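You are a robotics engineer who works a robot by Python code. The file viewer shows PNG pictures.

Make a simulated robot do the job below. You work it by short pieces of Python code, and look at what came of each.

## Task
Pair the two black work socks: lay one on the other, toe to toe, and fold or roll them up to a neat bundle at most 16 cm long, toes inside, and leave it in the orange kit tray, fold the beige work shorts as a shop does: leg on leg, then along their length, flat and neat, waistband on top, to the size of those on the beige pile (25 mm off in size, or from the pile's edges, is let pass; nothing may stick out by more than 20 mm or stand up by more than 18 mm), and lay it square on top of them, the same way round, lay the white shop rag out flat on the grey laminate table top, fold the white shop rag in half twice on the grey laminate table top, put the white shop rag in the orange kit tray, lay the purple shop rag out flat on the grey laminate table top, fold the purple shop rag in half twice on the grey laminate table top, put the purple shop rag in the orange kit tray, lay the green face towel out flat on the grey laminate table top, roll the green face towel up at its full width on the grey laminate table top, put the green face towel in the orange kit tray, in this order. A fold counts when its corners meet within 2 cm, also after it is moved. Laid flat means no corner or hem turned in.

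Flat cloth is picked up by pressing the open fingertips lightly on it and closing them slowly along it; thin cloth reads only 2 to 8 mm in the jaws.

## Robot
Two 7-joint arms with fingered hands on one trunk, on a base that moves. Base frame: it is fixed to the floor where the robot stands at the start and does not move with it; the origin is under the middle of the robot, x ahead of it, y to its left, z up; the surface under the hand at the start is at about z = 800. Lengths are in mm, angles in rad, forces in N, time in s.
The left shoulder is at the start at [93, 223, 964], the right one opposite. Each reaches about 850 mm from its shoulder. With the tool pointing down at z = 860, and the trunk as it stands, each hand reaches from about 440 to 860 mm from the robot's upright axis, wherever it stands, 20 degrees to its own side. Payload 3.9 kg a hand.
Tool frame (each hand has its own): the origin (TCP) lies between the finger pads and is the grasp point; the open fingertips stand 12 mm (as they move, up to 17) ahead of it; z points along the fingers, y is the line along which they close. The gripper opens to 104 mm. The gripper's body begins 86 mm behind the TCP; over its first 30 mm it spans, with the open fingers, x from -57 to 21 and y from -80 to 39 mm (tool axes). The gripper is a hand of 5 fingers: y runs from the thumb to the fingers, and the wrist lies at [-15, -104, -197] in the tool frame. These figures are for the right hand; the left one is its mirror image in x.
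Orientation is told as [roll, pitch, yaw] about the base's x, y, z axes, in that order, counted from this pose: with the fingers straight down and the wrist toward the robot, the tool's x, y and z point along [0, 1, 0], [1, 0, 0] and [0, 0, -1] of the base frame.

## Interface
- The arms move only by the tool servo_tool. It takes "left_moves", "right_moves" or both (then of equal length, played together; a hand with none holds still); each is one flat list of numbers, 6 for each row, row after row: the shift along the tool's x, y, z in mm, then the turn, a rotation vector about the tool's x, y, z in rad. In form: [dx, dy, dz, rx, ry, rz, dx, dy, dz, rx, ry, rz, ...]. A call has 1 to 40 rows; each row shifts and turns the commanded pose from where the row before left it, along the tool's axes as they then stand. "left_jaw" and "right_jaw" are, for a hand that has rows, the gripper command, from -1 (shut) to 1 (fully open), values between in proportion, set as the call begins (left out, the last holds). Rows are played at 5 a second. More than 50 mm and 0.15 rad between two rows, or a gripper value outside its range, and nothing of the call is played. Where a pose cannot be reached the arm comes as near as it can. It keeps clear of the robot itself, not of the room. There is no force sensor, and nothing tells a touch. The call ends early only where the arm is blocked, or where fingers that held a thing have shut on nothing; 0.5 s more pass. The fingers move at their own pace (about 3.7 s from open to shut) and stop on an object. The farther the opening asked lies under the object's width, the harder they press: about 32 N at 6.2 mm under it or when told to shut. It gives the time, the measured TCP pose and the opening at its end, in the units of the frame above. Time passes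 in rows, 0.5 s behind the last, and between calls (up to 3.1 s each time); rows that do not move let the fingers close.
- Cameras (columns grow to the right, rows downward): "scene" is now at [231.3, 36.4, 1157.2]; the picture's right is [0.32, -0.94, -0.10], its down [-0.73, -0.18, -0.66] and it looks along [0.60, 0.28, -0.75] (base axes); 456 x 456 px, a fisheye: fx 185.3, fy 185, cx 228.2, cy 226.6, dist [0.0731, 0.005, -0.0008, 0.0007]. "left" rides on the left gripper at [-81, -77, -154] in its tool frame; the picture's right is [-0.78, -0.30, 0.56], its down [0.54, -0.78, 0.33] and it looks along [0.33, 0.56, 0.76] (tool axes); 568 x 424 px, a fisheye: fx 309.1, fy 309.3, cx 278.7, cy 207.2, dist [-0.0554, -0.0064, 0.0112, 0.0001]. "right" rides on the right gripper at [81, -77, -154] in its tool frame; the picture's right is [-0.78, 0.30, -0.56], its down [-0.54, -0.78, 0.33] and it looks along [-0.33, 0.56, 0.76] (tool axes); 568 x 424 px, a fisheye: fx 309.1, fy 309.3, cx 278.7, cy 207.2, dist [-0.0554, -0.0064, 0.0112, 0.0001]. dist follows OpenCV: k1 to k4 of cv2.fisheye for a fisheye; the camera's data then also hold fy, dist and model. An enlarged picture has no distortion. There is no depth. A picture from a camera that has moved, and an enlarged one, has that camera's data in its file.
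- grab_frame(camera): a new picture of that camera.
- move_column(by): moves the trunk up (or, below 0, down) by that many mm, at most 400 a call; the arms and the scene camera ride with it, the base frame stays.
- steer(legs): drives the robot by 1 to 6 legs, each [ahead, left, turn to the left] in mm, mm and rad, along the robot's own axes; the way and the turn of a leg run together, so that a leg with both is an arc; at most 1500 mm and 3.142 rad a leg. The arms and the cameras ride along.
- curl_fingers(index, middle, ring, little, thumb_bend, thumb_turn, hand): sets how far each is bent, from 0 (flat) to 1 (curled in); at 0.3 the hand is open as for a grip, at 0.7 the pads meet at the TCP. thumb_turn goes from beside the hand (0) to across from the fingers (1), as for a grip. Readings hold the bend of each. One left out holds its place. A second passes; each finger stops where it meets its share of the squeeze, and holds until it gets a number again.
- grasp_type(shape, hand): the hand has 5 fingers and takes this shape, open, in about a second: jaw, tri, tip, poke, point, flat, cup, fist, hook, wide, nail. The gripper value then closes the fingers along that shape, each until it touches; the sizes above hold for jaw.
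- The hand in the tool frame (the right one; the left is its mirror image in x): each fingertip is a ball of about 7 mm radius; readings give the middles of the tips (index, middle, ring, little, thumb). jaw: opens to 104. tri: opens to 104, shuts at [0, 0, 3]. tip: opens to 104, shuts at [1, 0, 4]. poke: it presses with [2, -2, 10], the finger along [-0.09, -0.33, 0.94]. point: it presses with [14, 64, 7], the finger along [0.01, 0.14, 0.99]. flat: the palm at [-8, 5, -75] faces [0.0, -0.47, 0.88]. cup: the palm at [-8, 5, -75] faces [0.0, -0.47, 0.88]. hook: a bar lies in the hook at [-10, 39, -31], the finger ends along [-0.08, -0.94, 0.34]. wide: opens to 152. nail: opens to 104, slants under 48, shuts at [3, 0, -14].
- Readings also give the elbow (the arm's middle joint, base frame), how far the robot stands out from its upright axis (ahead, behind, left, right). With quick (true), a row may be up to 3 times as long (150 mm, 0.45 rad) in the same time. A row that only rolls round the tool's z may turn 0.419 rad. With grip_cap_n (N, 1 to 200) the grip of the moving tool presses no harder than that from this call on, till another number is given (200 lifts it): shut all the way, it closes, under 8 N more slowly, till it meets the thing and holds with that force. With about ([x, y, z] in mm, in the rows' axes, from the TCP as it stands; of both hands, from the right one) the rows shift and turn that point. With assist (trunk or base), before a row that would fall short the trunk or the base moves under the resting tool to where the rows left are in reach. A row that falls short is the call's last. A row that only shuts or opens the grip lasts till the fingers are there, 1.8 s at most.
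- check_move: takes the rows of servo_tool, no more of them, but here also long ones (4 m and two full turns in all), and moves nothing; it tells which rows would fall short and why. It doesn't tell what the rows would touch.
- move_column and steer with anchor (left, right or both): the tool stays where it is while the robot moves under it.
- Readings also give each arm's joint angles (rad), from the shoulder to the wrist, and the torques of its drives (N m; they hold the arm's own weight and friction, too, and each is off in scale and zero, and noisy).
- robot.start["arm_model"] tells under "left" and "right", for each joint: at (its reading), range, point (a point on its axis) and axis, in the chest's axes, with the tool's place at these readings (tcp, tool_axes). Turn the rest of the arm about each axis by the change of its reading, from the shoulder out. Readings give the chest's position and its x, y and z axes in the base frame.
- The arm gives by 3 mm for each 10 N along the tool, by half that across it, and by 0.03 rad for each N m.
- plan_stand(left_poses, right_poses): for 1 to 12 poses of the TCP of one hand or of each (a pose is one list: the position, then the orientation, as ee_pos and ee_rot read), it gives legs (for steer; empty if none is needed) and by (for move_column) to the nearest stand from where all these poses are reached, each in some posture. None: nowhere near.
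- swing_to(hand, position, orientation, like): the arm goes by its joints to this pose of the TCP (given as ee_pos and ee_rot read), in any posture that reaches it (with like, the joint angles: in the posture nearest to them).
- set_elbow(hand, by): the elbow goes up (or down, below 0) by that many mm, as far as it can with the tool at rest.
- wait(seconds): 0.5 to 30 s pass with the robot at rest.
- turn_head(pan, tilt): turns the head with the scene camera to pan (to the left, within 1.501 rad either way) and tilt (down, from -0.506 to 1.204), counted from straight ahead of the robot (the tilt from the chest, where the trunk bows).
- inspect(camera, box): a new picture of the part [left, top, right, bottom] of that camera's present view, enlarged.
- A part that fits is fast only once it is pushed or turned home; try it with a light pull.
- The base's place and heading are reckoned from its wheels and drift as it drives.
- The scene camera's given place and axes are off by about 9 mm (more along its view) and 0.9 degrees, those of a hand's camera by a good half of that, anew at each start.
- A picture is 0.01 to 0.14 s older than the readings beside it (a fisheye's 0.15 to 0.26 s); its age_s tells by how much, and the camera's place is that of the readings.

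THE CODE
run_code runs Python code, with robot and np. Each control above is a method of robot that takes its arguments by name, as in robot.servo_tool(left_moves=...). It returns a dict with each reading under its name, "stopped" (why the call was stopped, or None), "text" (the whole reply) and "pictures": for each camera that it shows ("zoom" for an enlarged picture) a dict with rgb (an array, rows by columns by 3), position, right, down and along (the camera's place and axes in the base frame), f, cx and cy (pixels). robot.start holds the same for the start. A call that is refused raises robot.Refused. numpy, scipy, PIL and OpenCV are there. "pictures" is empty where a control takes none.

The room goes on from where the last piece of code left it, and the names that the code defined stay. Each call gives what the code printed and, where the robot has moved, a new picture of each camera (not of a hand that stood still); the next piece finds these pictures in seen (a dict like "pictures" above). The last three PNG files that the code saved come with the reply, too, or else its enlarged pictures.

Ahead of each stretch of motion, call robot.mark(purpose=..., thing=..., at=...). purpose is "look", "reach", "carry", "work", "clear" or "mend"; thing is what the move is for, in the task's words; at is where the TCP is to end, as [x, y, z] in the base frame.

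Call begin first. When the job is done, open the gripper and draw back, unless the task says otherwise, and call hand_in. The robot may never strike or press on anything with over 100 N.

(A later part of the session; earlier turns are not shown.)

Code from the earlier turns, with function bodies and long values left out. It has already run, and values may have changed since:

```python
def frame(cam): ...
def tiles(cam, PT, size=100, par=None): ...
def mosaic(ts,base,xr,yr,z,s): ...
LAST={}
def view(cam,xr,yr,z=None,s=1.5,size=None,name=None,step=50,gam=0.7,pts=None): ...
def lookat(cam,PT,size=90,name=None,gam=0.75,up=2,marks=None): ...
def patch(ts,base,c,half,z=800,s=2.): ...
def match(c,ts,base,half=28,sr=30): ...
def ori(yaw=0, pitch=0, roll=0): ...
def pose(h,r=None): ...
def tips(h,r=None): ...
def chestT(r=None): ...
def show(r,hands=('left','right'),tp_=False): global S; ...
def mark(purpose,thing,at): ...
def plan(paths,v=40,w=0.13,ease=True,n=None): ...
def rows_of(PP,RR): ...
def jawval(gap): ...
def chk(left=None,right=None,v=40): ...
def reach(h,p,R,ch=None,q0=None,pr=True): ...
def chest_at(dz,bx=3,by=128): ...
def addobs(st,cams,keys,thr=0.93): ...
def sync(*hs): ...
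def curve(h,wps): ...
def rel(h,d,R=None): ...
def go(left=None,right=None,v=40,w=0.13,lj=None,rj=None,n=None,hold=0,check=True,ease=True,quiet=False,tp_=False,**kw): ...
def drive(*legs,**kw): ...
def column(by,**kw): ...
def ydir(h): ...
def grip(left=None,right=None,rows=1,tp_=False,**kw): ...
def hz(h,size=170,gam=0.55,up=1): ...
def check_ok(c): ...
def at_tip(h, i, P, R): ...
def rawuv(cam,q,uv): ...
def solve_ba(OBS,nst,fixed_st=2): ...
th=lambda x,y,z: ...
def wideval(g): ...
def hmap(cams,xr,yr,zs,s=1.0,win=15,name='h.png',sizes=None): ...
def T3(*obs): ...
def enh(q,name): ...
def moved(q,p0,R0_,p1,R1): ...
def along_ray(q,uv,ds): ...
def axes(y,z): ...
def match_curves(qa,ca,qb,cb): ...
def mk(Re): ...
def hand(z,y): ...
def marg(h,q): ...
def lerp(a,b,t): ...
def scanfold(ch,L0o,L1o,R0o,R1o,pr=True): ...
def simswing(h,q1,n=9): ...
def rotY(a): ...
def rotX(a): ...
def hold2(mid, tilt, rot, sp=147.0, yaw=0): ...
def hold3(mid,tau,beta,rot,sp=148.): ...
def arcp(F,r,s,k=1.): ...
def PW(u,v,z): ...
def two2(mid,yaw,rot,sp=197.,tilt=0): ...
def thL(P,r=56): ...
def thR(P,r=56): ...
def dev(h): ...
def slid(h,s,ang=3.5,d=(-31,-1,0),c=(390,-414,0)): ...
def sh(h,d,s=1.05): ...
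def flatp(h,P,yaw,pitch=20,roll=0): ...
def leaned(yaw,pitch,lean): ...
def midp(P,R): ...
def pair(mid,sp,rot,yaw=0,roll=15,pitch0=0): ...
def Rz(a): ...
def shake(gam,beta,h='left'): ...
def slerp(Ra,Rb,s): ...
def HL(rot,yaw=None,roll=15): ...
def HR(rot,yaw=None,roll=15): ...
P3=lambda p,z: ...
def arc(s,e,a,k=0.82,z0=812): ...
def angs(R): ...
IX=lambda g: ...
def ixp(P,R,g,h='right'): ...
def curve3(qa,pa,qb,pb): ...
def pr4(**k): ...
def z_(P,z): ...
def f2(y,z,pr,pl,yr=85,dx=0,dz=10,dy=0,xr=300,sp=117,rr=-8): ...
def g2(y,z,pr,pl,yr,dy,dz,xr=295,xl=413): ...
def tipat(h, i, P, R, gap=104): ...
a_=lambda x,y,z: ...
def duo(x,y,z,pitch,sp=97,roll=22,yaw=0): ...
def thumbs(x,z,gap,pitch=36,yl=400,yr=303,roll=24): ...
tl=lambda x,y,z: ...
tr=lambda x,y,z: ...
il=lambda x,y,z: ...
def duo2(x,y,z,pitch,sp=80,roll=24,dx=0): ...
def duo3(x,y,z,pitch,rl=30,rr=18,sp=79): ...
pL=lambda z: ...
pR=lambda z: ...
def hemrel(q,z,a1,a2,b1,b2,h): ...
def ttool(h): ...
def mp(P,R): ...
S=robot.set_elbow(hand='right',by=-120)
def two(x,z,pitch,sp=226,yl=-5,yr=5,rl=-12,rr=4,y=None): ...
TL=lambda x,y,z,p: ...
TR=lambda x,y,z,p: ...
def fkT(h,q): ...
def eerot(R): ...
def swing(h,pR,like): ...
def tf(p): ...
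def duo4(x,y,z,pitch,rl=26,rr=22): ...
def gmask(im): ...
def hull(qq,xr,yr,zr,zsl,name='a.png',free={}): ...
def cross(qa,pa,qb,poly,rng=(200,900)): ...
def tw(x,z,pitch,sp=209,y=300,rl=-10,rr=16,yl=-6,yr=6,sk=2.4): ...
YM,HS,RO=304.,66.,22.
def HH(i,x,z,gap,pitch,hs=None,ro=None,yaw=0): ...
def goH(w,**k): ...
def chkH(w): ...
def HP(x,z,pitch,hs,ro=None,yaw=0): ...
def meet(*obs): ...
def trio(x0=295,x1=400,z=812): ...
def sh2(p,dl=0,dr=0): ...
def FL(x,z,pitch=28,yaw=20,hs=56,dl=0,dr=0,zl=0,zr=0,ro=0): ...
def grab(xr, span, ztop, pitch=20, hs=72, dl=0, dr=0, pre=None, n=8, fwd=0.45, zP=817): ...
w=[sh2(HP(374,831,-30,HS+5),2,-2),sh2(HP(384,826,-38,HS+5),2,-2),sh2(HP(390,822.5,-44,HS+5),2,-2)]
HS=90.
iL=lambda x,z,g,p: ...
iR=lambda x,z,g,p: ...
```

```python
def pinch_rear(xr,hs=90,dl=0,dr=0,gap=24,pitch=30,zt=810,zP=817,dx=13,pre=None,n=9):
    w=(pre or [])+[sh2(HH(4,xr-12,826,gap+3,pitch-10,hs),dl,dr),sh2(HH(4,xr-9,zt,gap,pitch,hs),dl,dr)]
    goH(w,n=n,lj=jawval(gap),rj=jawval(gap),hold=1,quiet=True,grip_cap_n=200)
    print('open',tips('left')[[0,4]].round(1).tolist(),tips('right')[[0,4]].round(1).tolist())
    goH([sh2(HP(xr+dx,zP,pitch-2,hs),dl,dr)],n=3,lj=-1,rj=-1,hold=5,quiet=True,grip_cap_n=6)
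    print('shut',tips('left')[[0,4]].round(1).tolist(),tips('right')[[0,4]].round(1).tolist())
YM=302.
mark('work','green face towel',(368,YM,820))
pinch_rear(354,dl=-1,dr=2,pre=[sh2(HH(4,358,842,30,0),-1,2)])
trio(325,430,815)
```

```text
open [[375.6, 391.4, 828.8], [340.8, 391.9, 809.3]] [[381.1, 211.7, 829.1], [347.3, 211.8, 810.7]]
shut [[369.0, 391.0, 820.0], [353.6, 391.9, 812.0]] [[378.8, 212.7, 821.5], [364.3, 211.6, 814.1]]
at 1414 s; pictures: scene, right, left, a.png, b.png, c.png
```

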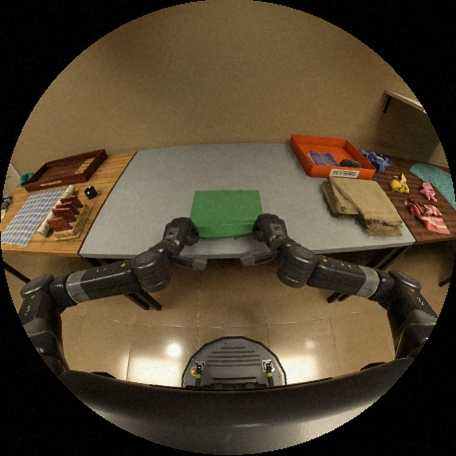

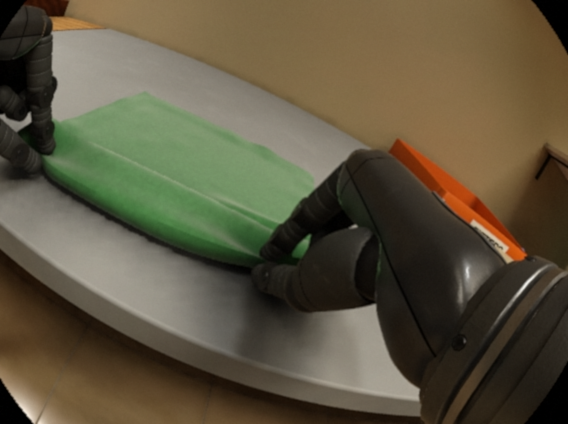

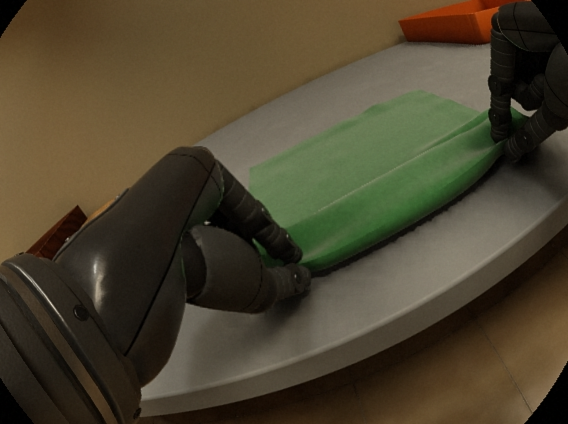

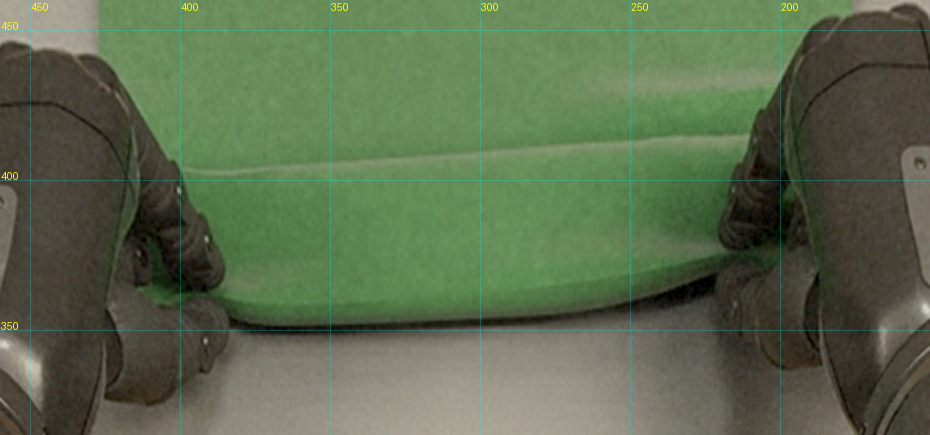

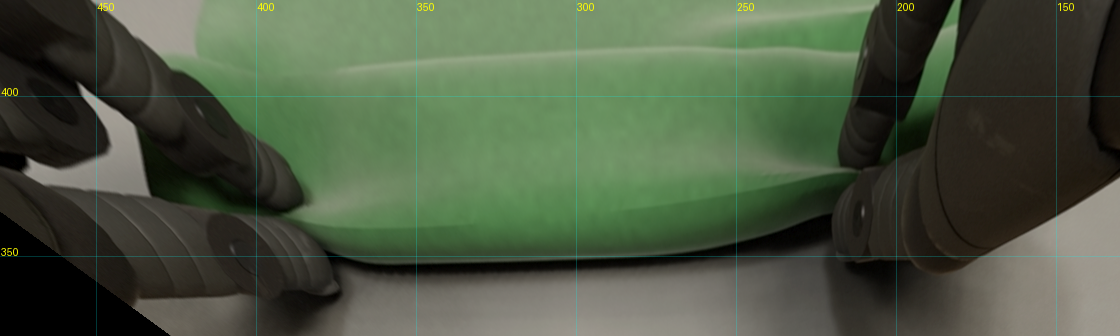

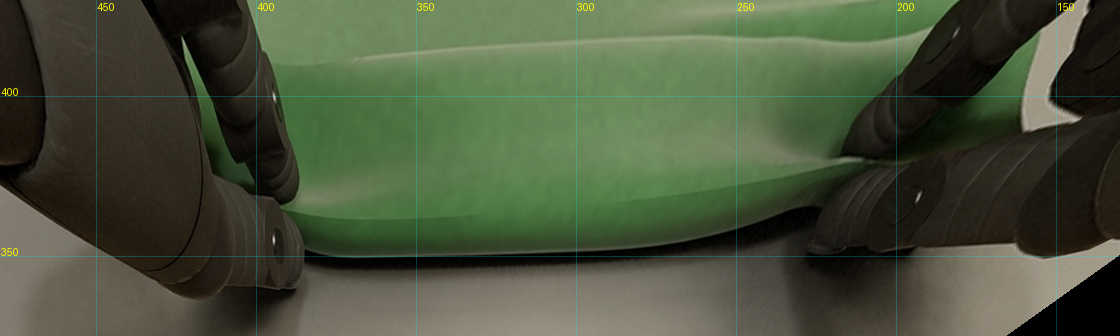

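```python
import inspect as _ins
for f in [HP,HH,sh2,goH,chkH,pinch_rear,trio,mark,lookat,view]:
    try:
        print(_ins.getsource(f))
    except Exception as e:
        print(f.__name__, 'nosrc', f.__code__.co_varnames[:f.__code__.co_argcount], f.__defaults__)
print(pose('left'),pose('right'))
print(tips('left'),tips('right'))
trio(330,470,812)
```

```text
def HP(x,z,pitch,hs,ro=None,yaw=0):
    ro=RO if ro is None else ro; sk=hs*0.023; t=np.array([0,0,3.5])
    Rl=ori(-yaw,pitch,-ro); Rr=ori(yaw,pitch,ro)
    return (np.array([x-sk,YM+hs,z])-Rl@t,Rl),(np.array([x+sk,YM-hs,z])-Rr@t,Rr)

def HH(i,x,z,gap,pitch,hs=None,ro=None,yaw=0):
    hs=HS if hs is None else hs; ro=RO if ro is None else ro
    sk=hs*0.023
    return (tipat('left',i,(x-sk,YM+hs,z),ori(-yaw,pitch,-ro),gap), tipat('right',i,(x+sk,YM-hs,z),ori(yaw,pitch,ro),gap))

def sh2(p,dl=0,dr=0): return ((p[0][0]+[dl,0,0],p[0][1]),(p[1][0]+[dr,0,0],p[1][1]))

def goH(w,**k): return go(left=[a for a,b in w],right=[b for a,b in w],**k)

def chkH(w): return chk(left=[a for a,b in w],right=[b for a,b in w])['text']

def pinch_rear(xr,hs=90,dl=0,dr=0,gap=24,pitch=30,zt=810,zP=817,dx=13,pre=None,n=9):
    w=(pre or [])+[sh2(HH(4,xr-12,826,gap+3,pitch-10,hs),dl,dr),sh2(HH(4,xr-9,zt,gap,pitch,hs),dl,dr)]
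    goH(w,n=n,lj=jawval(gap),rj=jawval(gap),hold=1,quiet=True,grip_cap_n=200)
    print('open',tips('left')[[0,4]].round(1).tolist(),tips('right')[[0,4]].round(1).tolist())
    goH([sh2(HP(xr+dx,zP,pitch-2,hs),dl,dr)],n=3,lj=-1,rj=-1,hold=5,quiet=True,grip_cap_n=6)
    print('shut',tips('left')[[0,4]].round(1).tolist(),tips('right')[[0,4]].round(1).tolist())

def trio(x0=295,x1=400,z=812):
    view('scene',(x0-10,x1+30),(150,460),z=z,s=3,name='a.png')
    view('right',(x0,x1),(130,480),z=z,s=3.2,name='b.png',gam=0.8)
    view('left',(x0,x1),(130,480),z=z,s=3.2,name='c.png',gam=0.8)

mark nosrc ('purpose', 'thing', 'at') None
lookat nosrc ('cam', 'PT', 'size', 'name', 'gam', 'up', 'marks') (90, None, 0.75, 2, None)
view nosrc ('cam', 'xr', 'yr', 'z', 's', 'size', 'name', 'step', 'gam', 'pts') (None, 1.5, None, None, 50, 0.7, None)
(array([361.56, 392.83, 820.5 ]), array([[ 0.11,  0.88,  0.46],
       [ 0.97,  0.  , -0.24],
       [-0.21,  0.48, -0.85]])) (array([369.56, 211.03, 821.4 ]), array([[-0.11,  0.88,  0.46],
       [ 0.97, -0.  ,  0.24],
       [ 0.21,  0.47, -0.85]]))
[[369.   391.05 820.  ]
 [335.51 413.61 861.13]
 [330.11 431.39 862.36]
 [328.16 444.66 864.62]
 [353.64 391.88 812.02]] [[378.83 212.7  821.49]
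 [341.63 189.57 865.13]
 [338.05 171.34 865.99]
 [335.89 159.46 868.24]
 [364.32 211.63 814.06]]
at 1414 s; pictures: a.png, b.png, c.png
```

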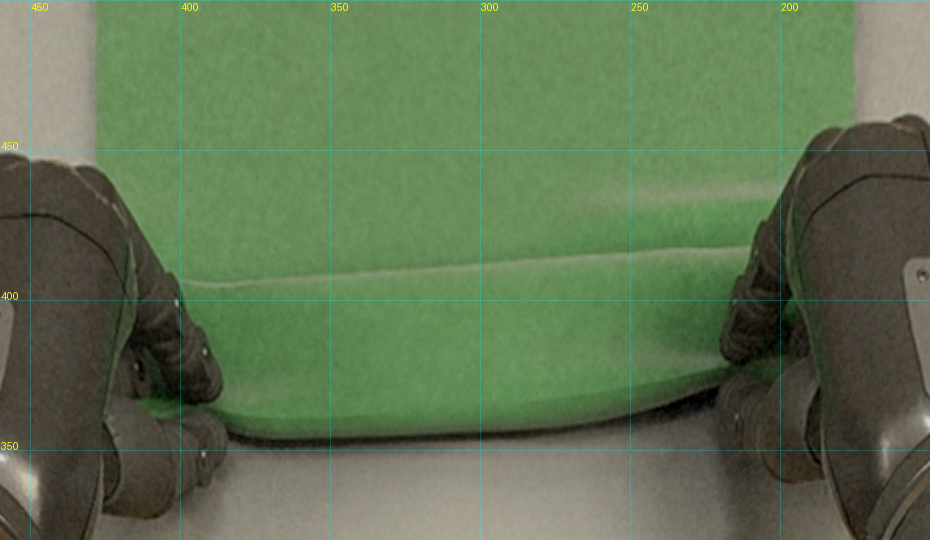

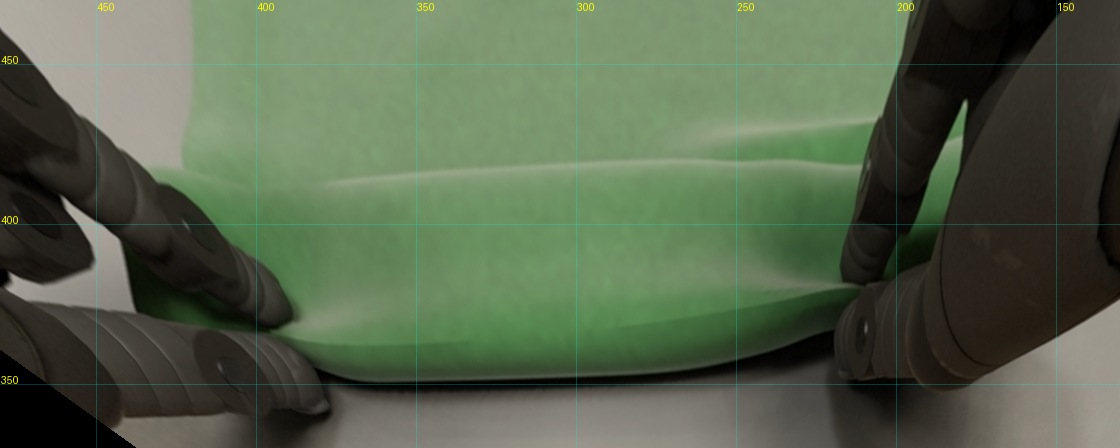

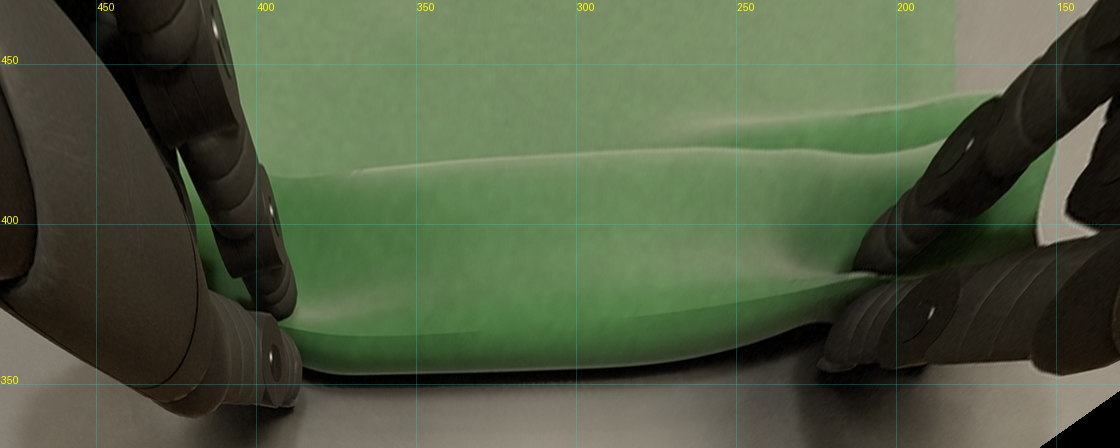

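```python
mark('work','green face towel',[408,302,840])
w=[sh2(HP(372,830,16,92),-1,1),HP(388,839,-2,94),HP(408,841,-20,95)]
print(chkH(w))
goH(w,n=9,hold=2,quiet=True)
print(tips('left')[[0,4]].round(1).tolist(),tips('right')[[0,4]].round(1).tolist())
trio(330,470,812)
```

```text
every row is in reach
left fingertips at the last pose, as now bent (base frame): [[251.0, 512.0, 839.0], [250.0, 537.0, 891.0], [243.0, 552.0, 895.0], [239.0, 564.0, 899.0], [235.0, 508.0, 845.0]]
right fingertips at the last pose, as now bent (base frame): [[321.0, 338.0, 838.0], [336.0, 318.0, 895.0], [340.0, 301.0, 899.0], [345.0, 290.0, 902.0], [307.0, 332.0, 844.0]]
[[408.4, 393.7, 839.9], [393.4, 395.7, 844.1]] [[414.2, 210.0, 839.8], [399.6, 208.0, 846.0]]
at 1416 s; pictures: scene, right, left, a.png, b.png, c.png
```

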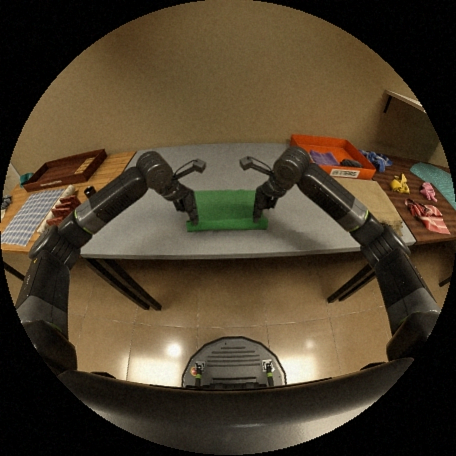

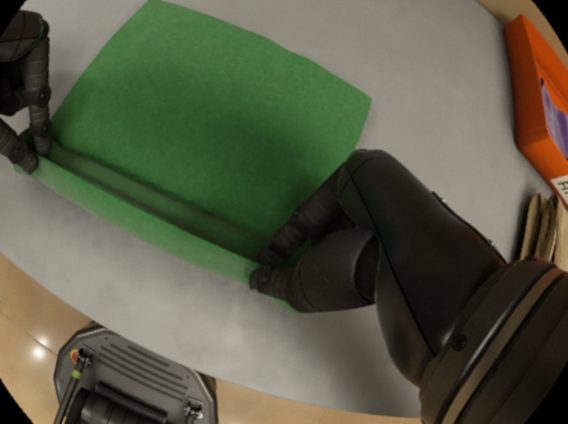

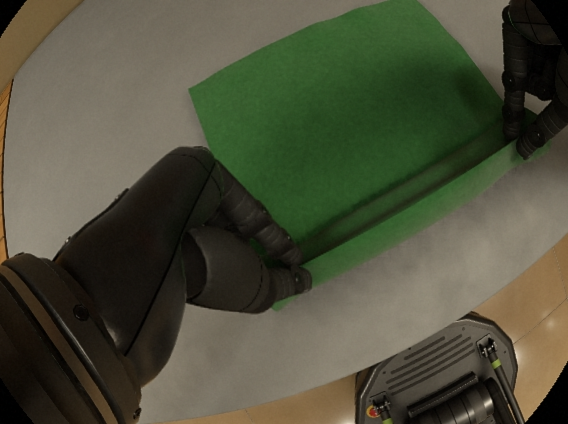

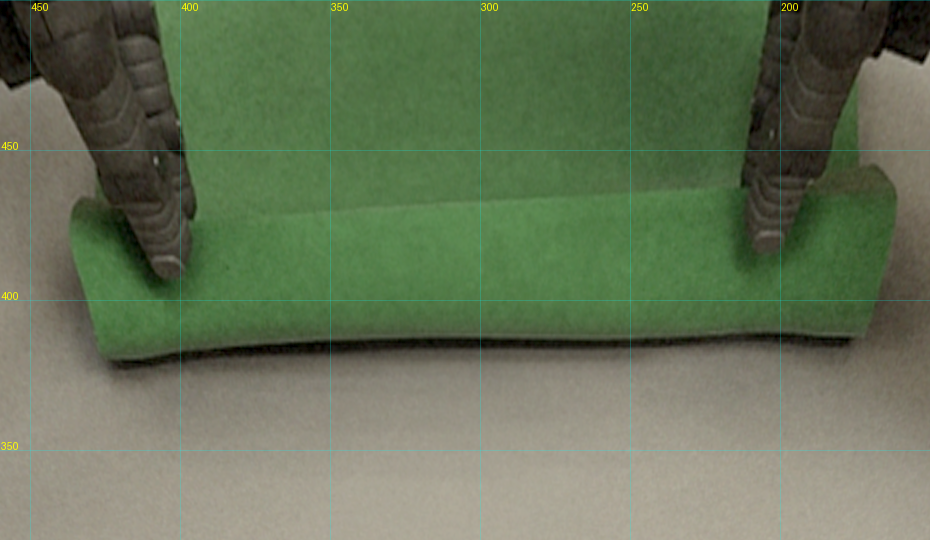

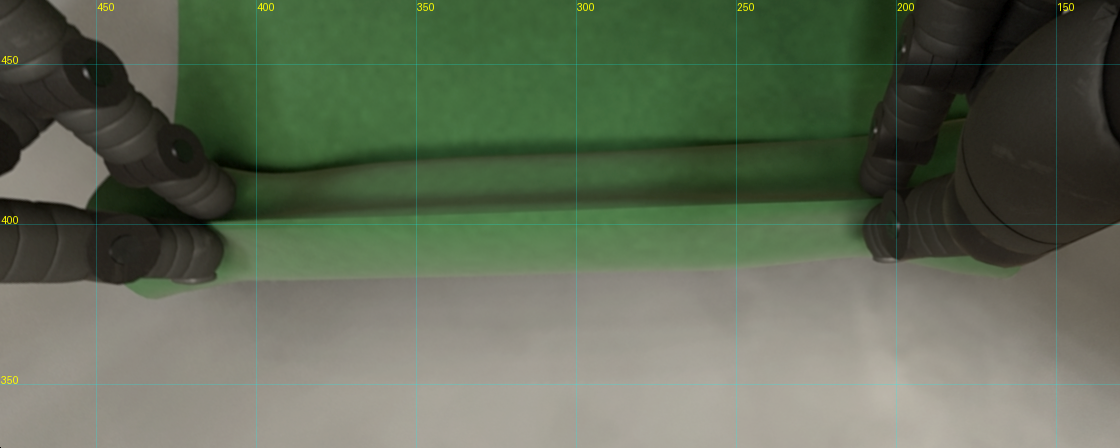

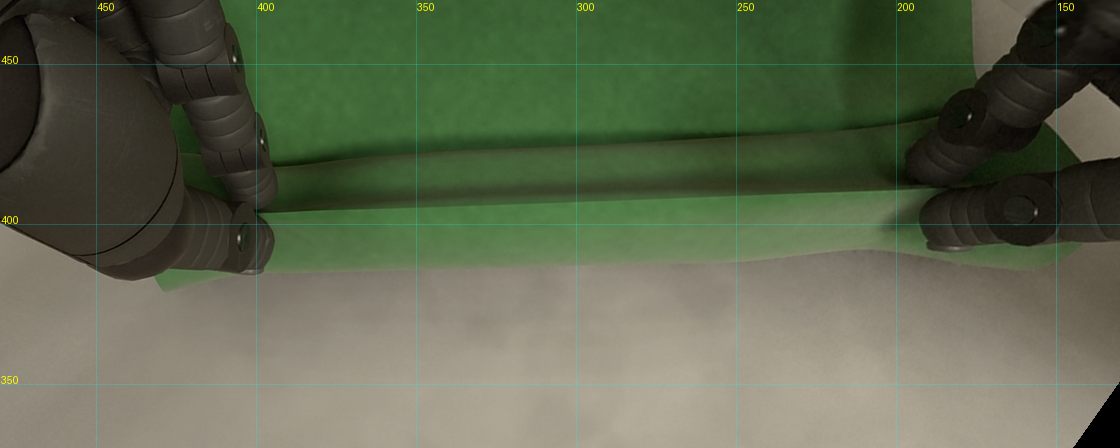

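```python
w=[HP(423,838,-30,95),HP(437,831,-38,95),HP(447,824,-44,94)]
print(chkH(w))
goH(w,n=8,hold=2,quiet=True)
print(tips('left')[[0,4]].round(1).tolist(),tips('right')[[0,4]].round(1).tolist())
trio(360,500,812)
```

```text
every row is in reach
left fingertips at the last pose, as now bent (base frame): [[286.0, 523.0, 822.0], [311.0, 560.0, 868.0], [304.0, 575.0, 872.0], [301.0, 588.0, 874.0], [274.0, 520.0, 832.0]]
right fingertips at the last pose, as now bent (base frame): [[353.0, 351.0, 821.0], [396.0, 340.0, 869.0], [402.0, 324.0, 873.0], [406.0, 312.0, 875.0], [342.0, 346.0, 832.0]]
[[446.7, 393.0, 822.1], [434.7, 394.9, 832.0]] [[453.0, 210.2, 822.9], [438.8, 208.7, 833.4]]
at 1419 s; pictures: scene, right, left, a.png, b.png, c.png
```

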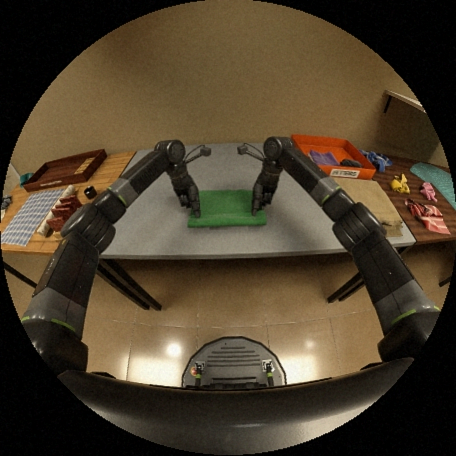

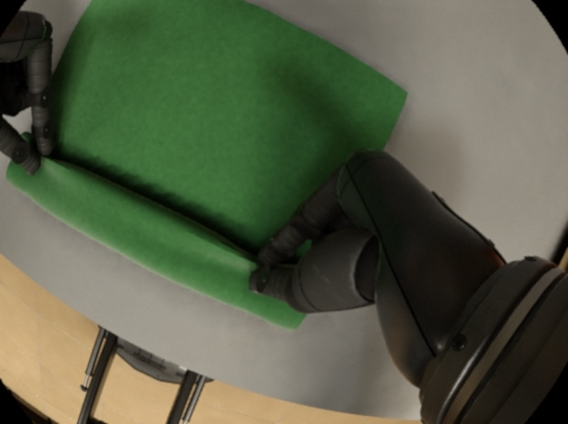

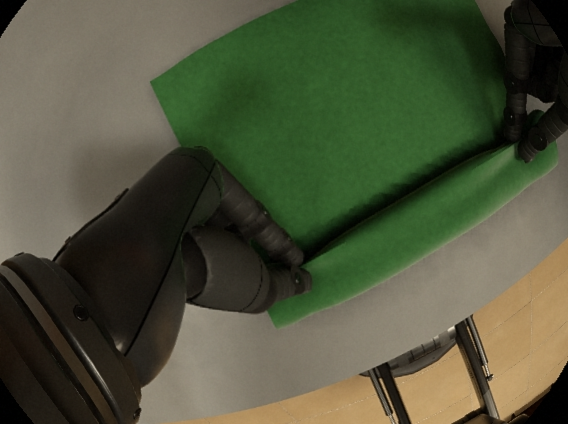

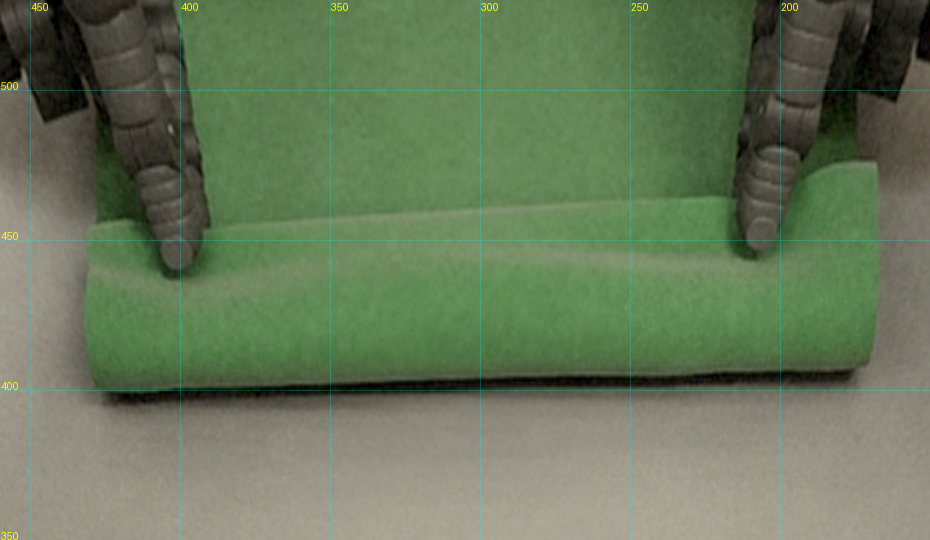

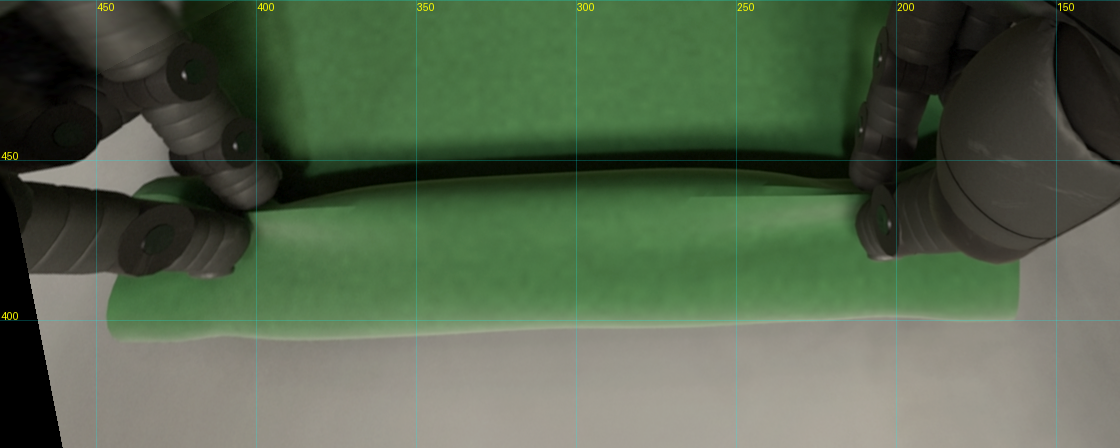

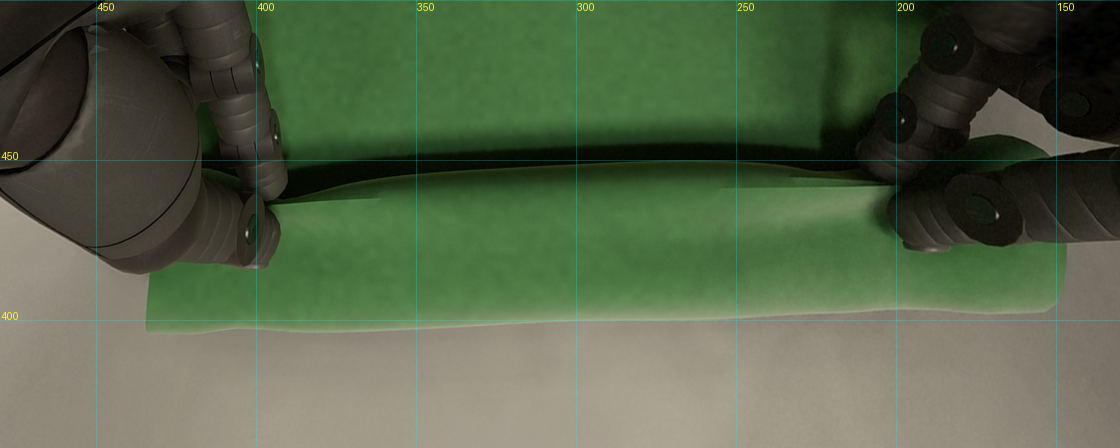

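```python
goH([HP(455,819,-38,93)],n=3,hold=1,quiet=True)
tl=tips('left')[4]; tr=tips('right')[4]
print(tl,tr)
xt=(tl[0]+tr[0])/2; zt=(tl[2]+tr[2])/2
# open with thumb staying
w=[HH(4,xt+1,zt,18,-33,93),HH(4,xt+3,zt-1,36,-22,93)]
print(chkH(w))
goH(w,n=6,lj=jawval(36),rj=jawval(36),hold=3,quiet=True,grip_cap_n=200)
print(tips('left')[[0,4]].round(1).tolist(),tips('right')[[0,4]].round(1).tolist())
trio(360,500,812)
```

```text
[442.42 394.63 826.01] [447.15 209.73 826.41]
every row is in reach
left fingertips at the last pose, as now bent (base frame): [[309.0, 530.0, 815.0], [316.0, 560.0, 871.0], [308.0, 575.0, 874.0], [303.0, 587.0, 876.0], [294.0, 527.0, 819.0]]
right fingertips at the last pose, as now bent (base frame): [[377.0, 361.0, 815.0], [400.0, 342.0, 872.0], [405.0, 326.0, 876.0], [408.0, 314.0, 878.0], [363.0, 355.0, 820.0]]
[[483.9, 393.5, 811.0], [458.8, 394.8, 823.5]] [[487.3, 210.3, 812.3], [463.6, 208.6, 822.3]]
at 1422 s; pictures: scene, right, left, a.png, b.png, c.png
```

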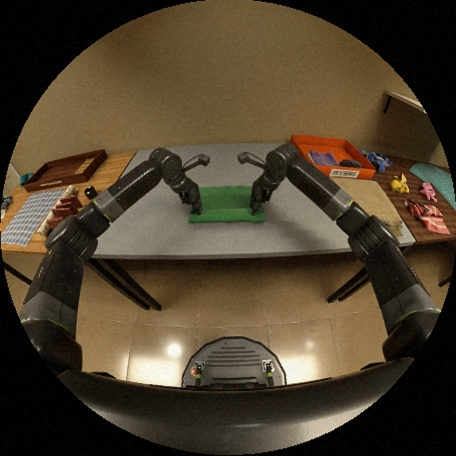

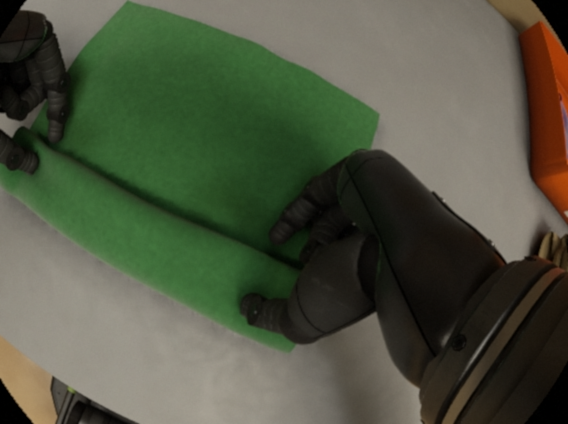

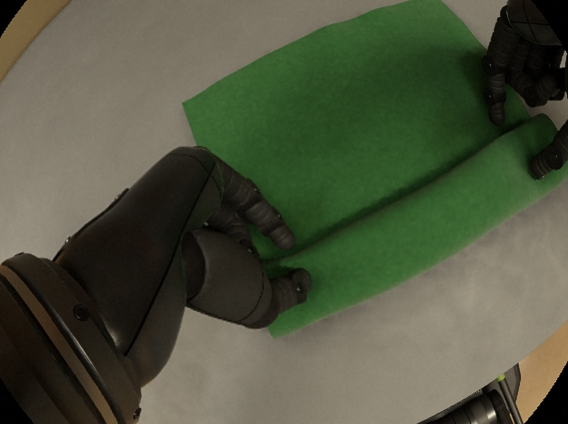

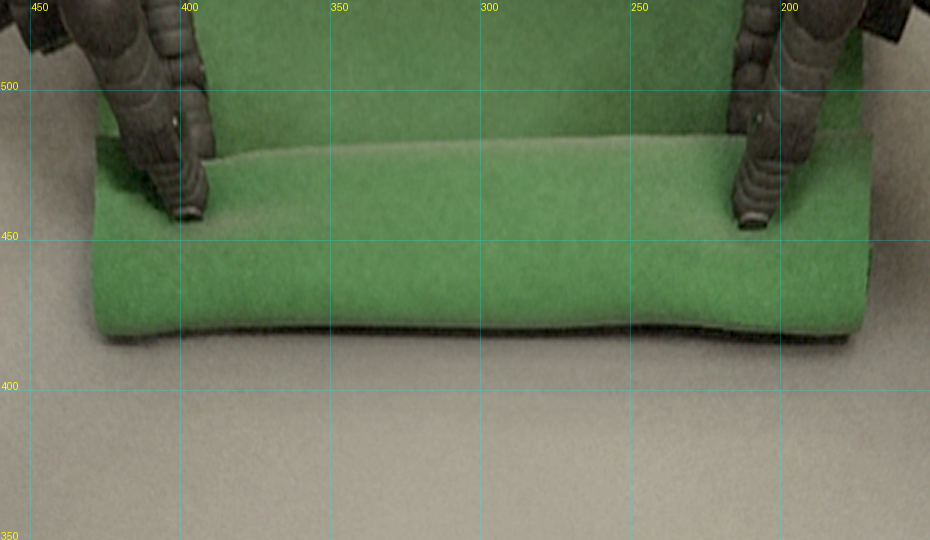

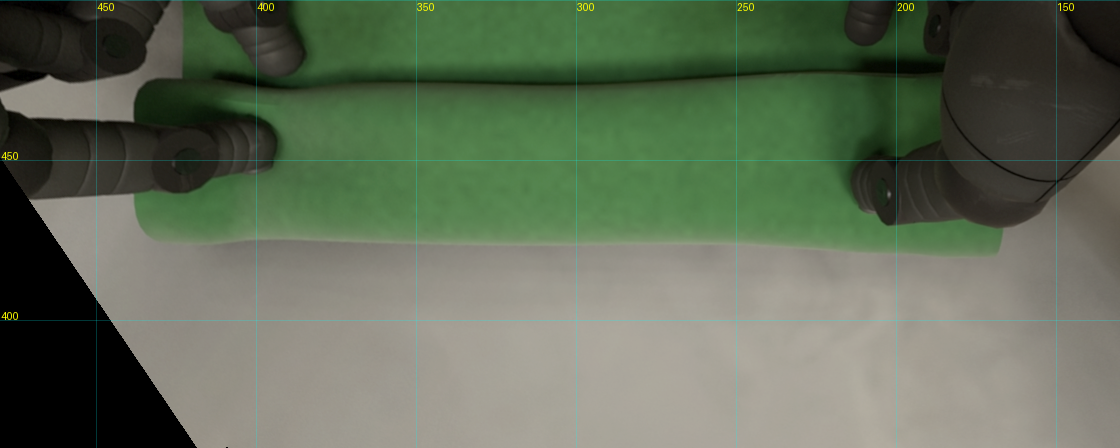

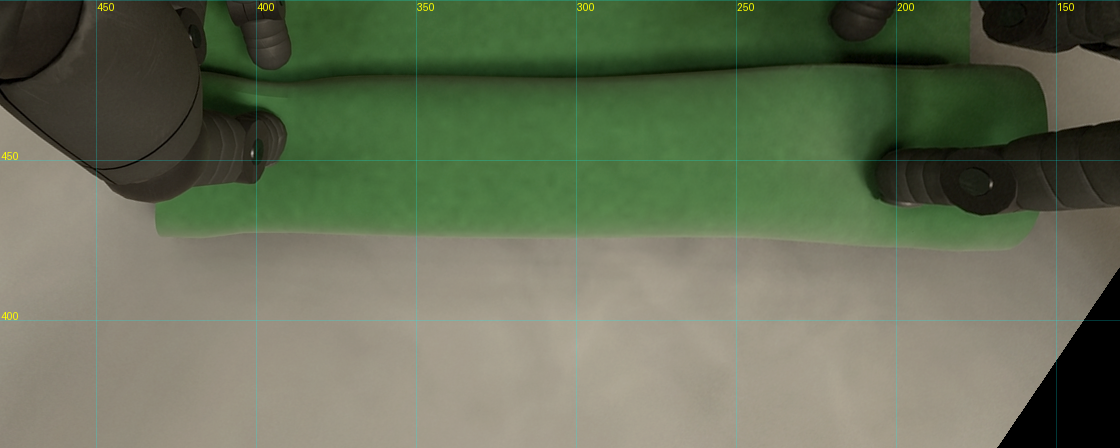

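```python
r=robot.wait(seconds=0.5); sync()
print(tips('left')[[0,4]].round(1).tolist(),tips('right')[[0,4]].round(1).tolist())
mark('reach','green face towel',[425,302,830])
w=[HH(4,446,846,40,-8,92),HH(4,420,842,36,10,90),HH(4,403,828,30,20,90)]
print(chkH(w))
goH(w,n=8,lj=jawval(38),rj=jawval(38),hold=2,quiet=True,grip_cap_n=200)
print(tips('left')[[0,4]].round(1).tolist(),tips('right')[[0,4]].round(1).tolist())
trio(370,510,812)
```

```text
[[483.9, 393.5, 811.0], [458.8, 394.8, 823.5]] [[487.3, 210.3, 812.3], [463.6, 208.6, 822.3]]
every row is in reach
left fingertips at the last pose, as now bent (base frame): [[277.0, 518.0, 841.0], [236.0, 525.0, 879.0], [226.0, 541.0, 882.0], [220.0, 551.0, 884.0], [250.0, 509.0, 831.0]]
right fingertips at the last pose, as now bent (base frame): [[349.0, 353.0, 843.0], [315.0, 319.0, 878.0], [318.0, 301.0, 880.0], [320.0, 288.0, 884.0], [303.0, 336.0, 826.0]]
[[446.5, 391.6, 843.0], [397.5, 391.8, 826.0]] [[450.1, 212.6, 844.8], [398.9, 211.1, 826.3]]
at 1425 s; pictures: scene, right, left, a.png, b.png, c.png
```

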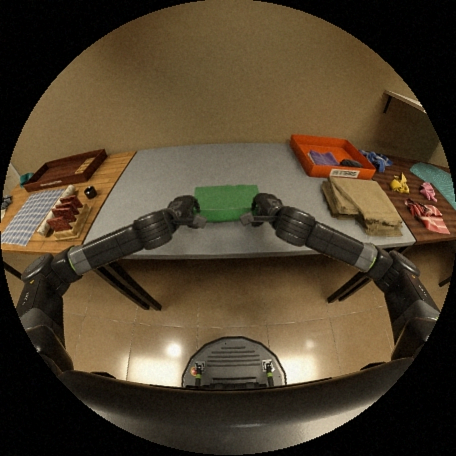

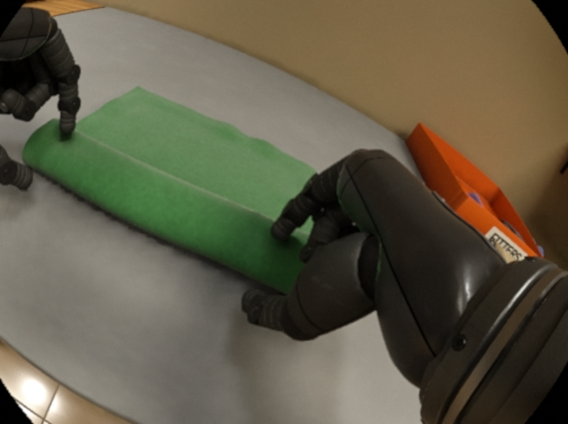

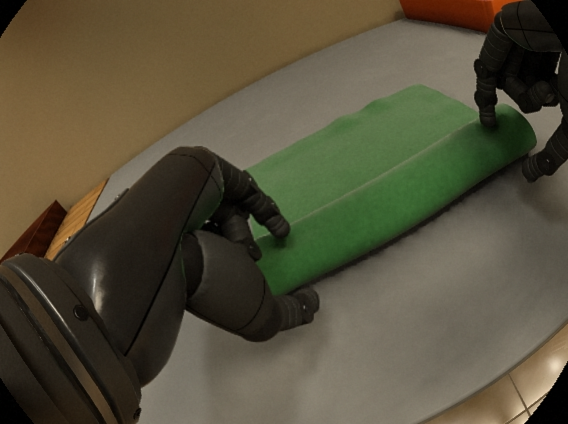

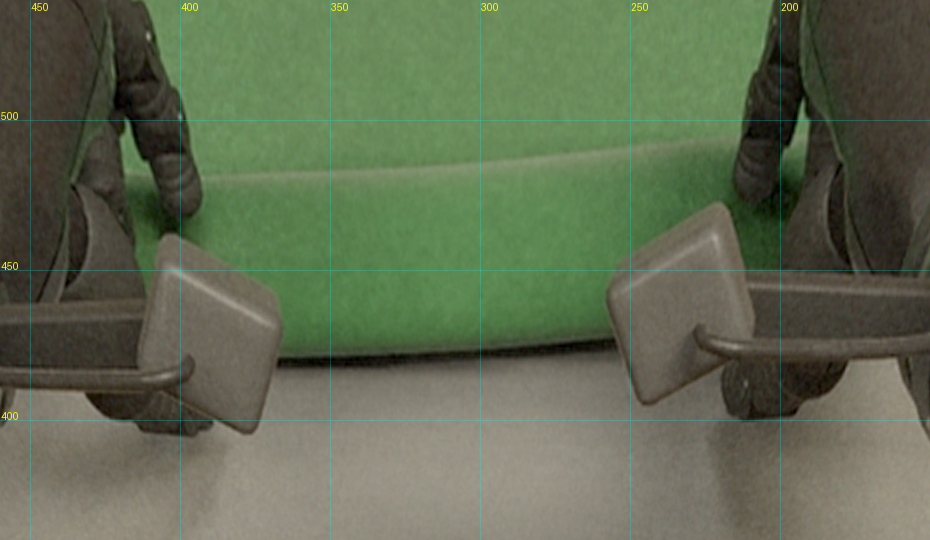

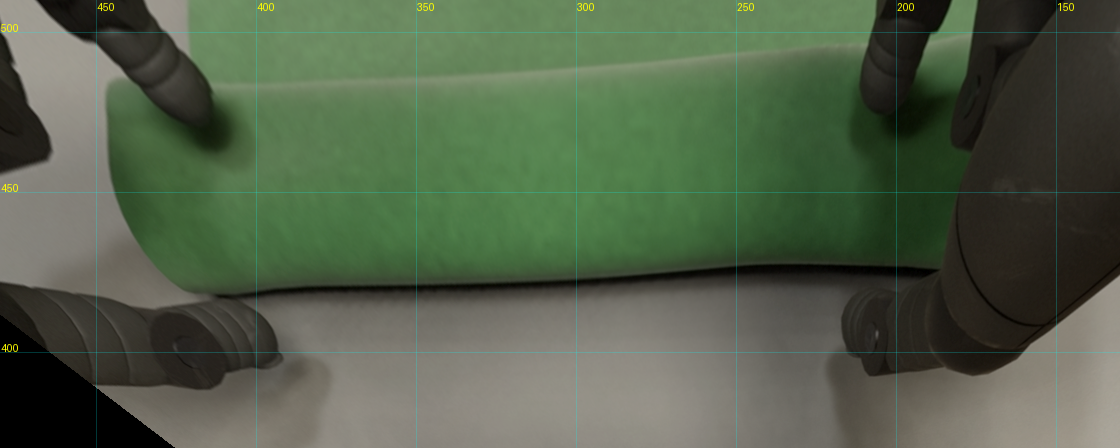

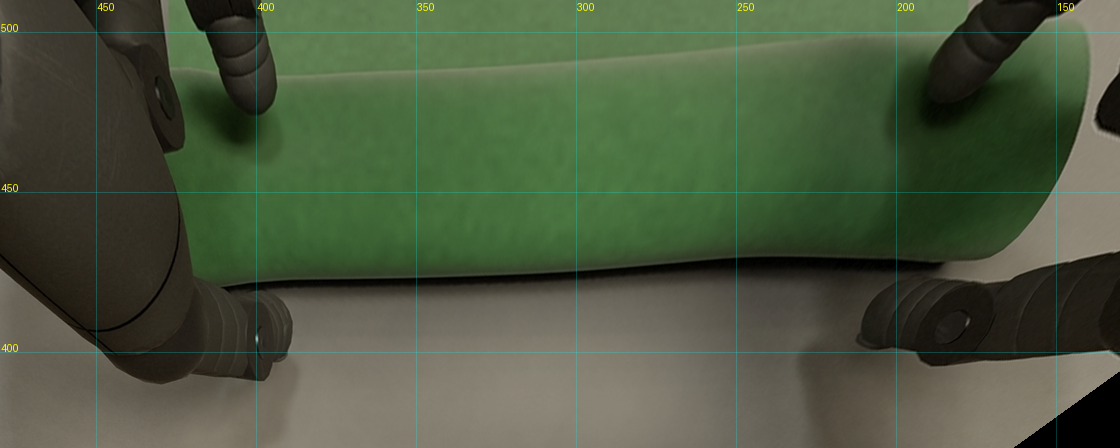

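```python
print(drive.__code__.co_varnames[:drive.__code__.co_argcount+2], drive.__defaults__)
print([k for k in LAST.keys()] if isinstance(LAST,dict) else type(LAST))
r=robot.steer(legs=[[70,0,0]],anchor='both')
print(r['text'][:1500])
sync()
print(tips('left')[[0,4]].round(1).tolist(),tips('right')[[0,4]].round(1).tolist())
trio(370,510,812)
```

```text
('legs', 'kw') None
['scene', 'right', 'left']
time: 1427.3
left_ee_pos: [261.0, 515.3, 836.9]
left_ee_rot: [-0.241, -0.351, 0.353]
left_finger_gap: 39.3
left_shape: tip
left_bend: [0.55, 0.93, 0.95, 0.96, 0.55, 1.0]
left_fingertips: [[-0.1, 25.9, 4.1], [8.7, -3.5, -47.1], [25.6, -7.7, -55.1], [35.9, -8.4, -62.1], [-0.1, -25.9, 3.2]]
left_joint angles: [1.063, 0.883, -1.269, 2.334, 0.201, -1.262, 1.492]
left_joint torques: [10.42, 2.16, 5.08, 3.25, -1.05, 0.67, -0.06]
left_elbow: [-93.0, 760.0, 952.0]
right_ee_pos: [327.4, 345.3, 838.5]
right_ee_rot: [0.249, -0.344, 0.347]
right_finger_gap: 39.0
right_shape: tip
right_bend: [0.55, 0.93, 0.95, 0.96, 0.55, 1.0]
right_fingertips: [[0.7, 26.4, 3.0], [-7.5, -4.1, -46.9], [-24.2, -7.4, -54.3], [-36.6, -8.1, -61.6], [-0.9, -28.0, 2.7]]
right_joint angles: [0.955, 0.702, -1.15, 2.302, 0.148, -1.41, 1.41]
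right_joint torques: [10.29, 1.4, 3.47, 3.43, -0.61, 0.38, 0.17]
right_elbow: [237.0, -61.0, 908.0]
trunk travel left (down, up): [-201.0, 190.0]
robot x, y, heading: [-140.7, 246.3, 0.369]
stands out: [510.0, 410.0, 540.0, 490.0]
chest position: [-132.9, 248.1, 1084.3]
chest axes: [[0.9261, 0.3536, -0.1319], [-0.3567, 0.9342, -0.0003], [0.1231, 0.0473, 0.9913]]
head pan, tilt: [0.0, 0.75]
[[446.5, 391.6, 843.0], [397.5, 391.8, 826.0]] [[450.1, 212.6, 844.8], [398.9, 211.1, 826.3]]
at 1427 s; pictures: scene, a.png, b.png, c.png
```

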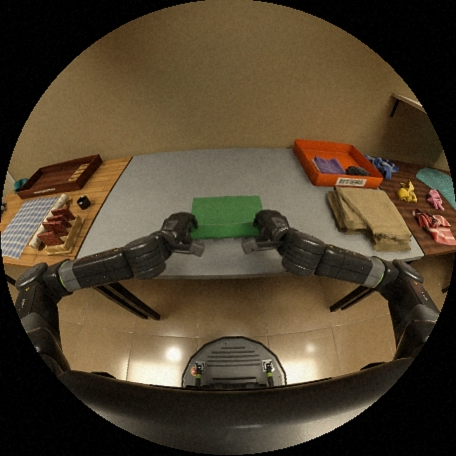

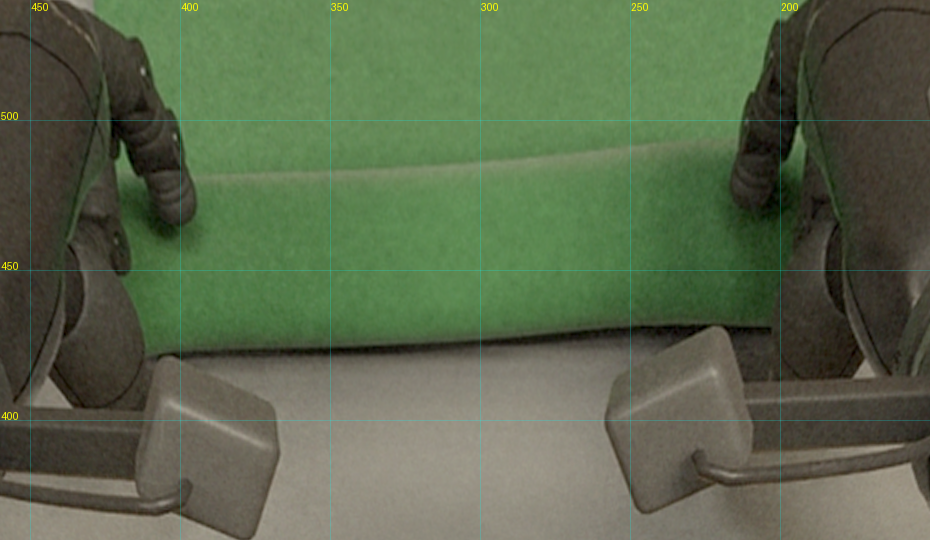

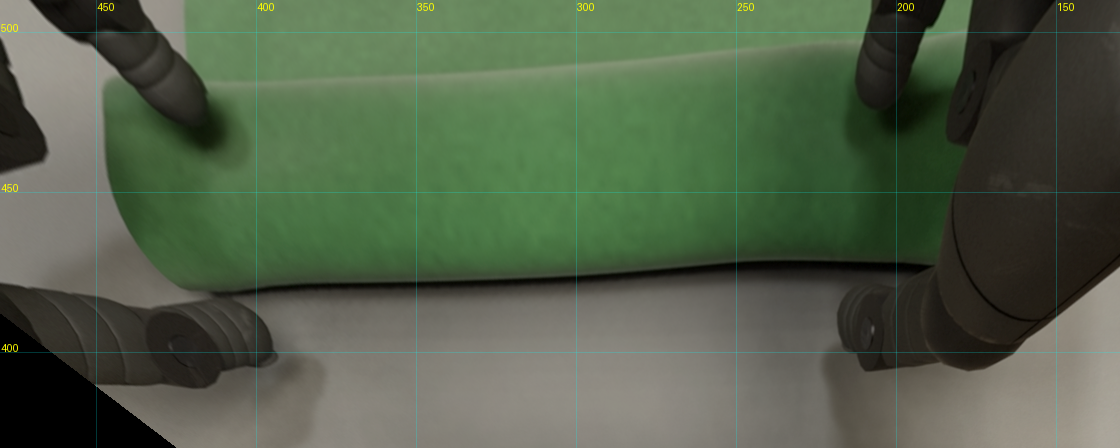

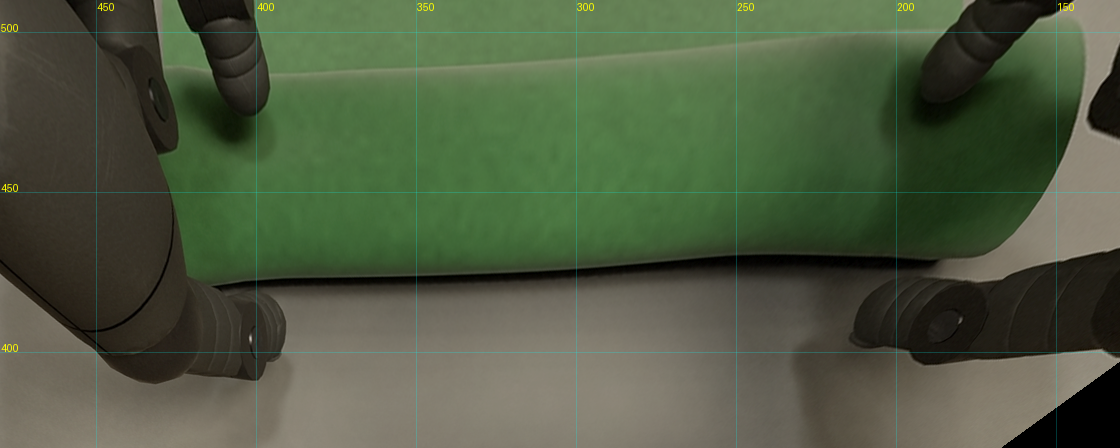

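```python
print(type(S), list(S.keys())[:8] if isinstance(S,dict) else None)
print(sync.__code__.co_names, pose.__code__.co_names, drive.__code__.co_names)
if isinstance(S,dict): S.update({k:v for k,v in r.items() if k!='pictures'})
sync()
print(tips('left')[[0,4]].round(1).tolist(),tips('right')[[0,4]].round(1).tolist())
def pinch_down(xr,hs=90,dl=0,dr=0,gap=27,pitch=30,zt=810,zP=818,dx=13,n=5):
    goH([sh2(HH(4,xr-9,zt,gap,pitch,hs),dl,dr)],n=n,lj=jawval(gap),rj=jawval(gap),hold=1,quiet=True,grip_cap_n=200)
    print('open',tips('left')[[0,4]].round(1).tolist(),tips('right')[[0,4]].round(1).tolist())
    goH([sh2(HP(xr+dx,zP,pitch-2,hs),dl,dr)],n=3,lj=-1,rj=-1,hold=5,quiet=True,grip_cap_n=6)
    print('shut',tips('left')[[0,4]].round(1).tolist(),tips('right')[[0,4]].round(1).tolist())
mark('reach','green face towel',[437,302,818])
pinch_down(424,dl=-1,dr=2,dx=12)
trio(380,520,812)
```

```text
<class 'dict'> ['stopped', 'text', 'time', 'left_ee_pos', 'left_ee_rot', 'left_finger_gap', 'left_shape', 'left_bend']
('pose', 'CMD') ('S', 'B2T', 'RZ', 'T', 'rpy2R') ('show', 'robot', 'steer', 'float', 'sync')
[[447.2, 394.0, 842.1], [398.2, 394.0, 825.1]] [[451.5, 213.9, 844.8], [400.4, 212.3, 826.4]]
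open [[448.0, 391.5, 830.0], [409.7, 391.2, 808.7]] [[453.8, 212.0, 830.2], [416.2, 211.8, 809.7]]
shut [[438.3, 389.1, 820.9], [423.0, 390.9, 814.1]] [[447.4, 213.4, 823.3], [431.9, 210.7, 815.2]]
at 1431 s; pictures: scene, right, left, a.png, b.png, c.png
```

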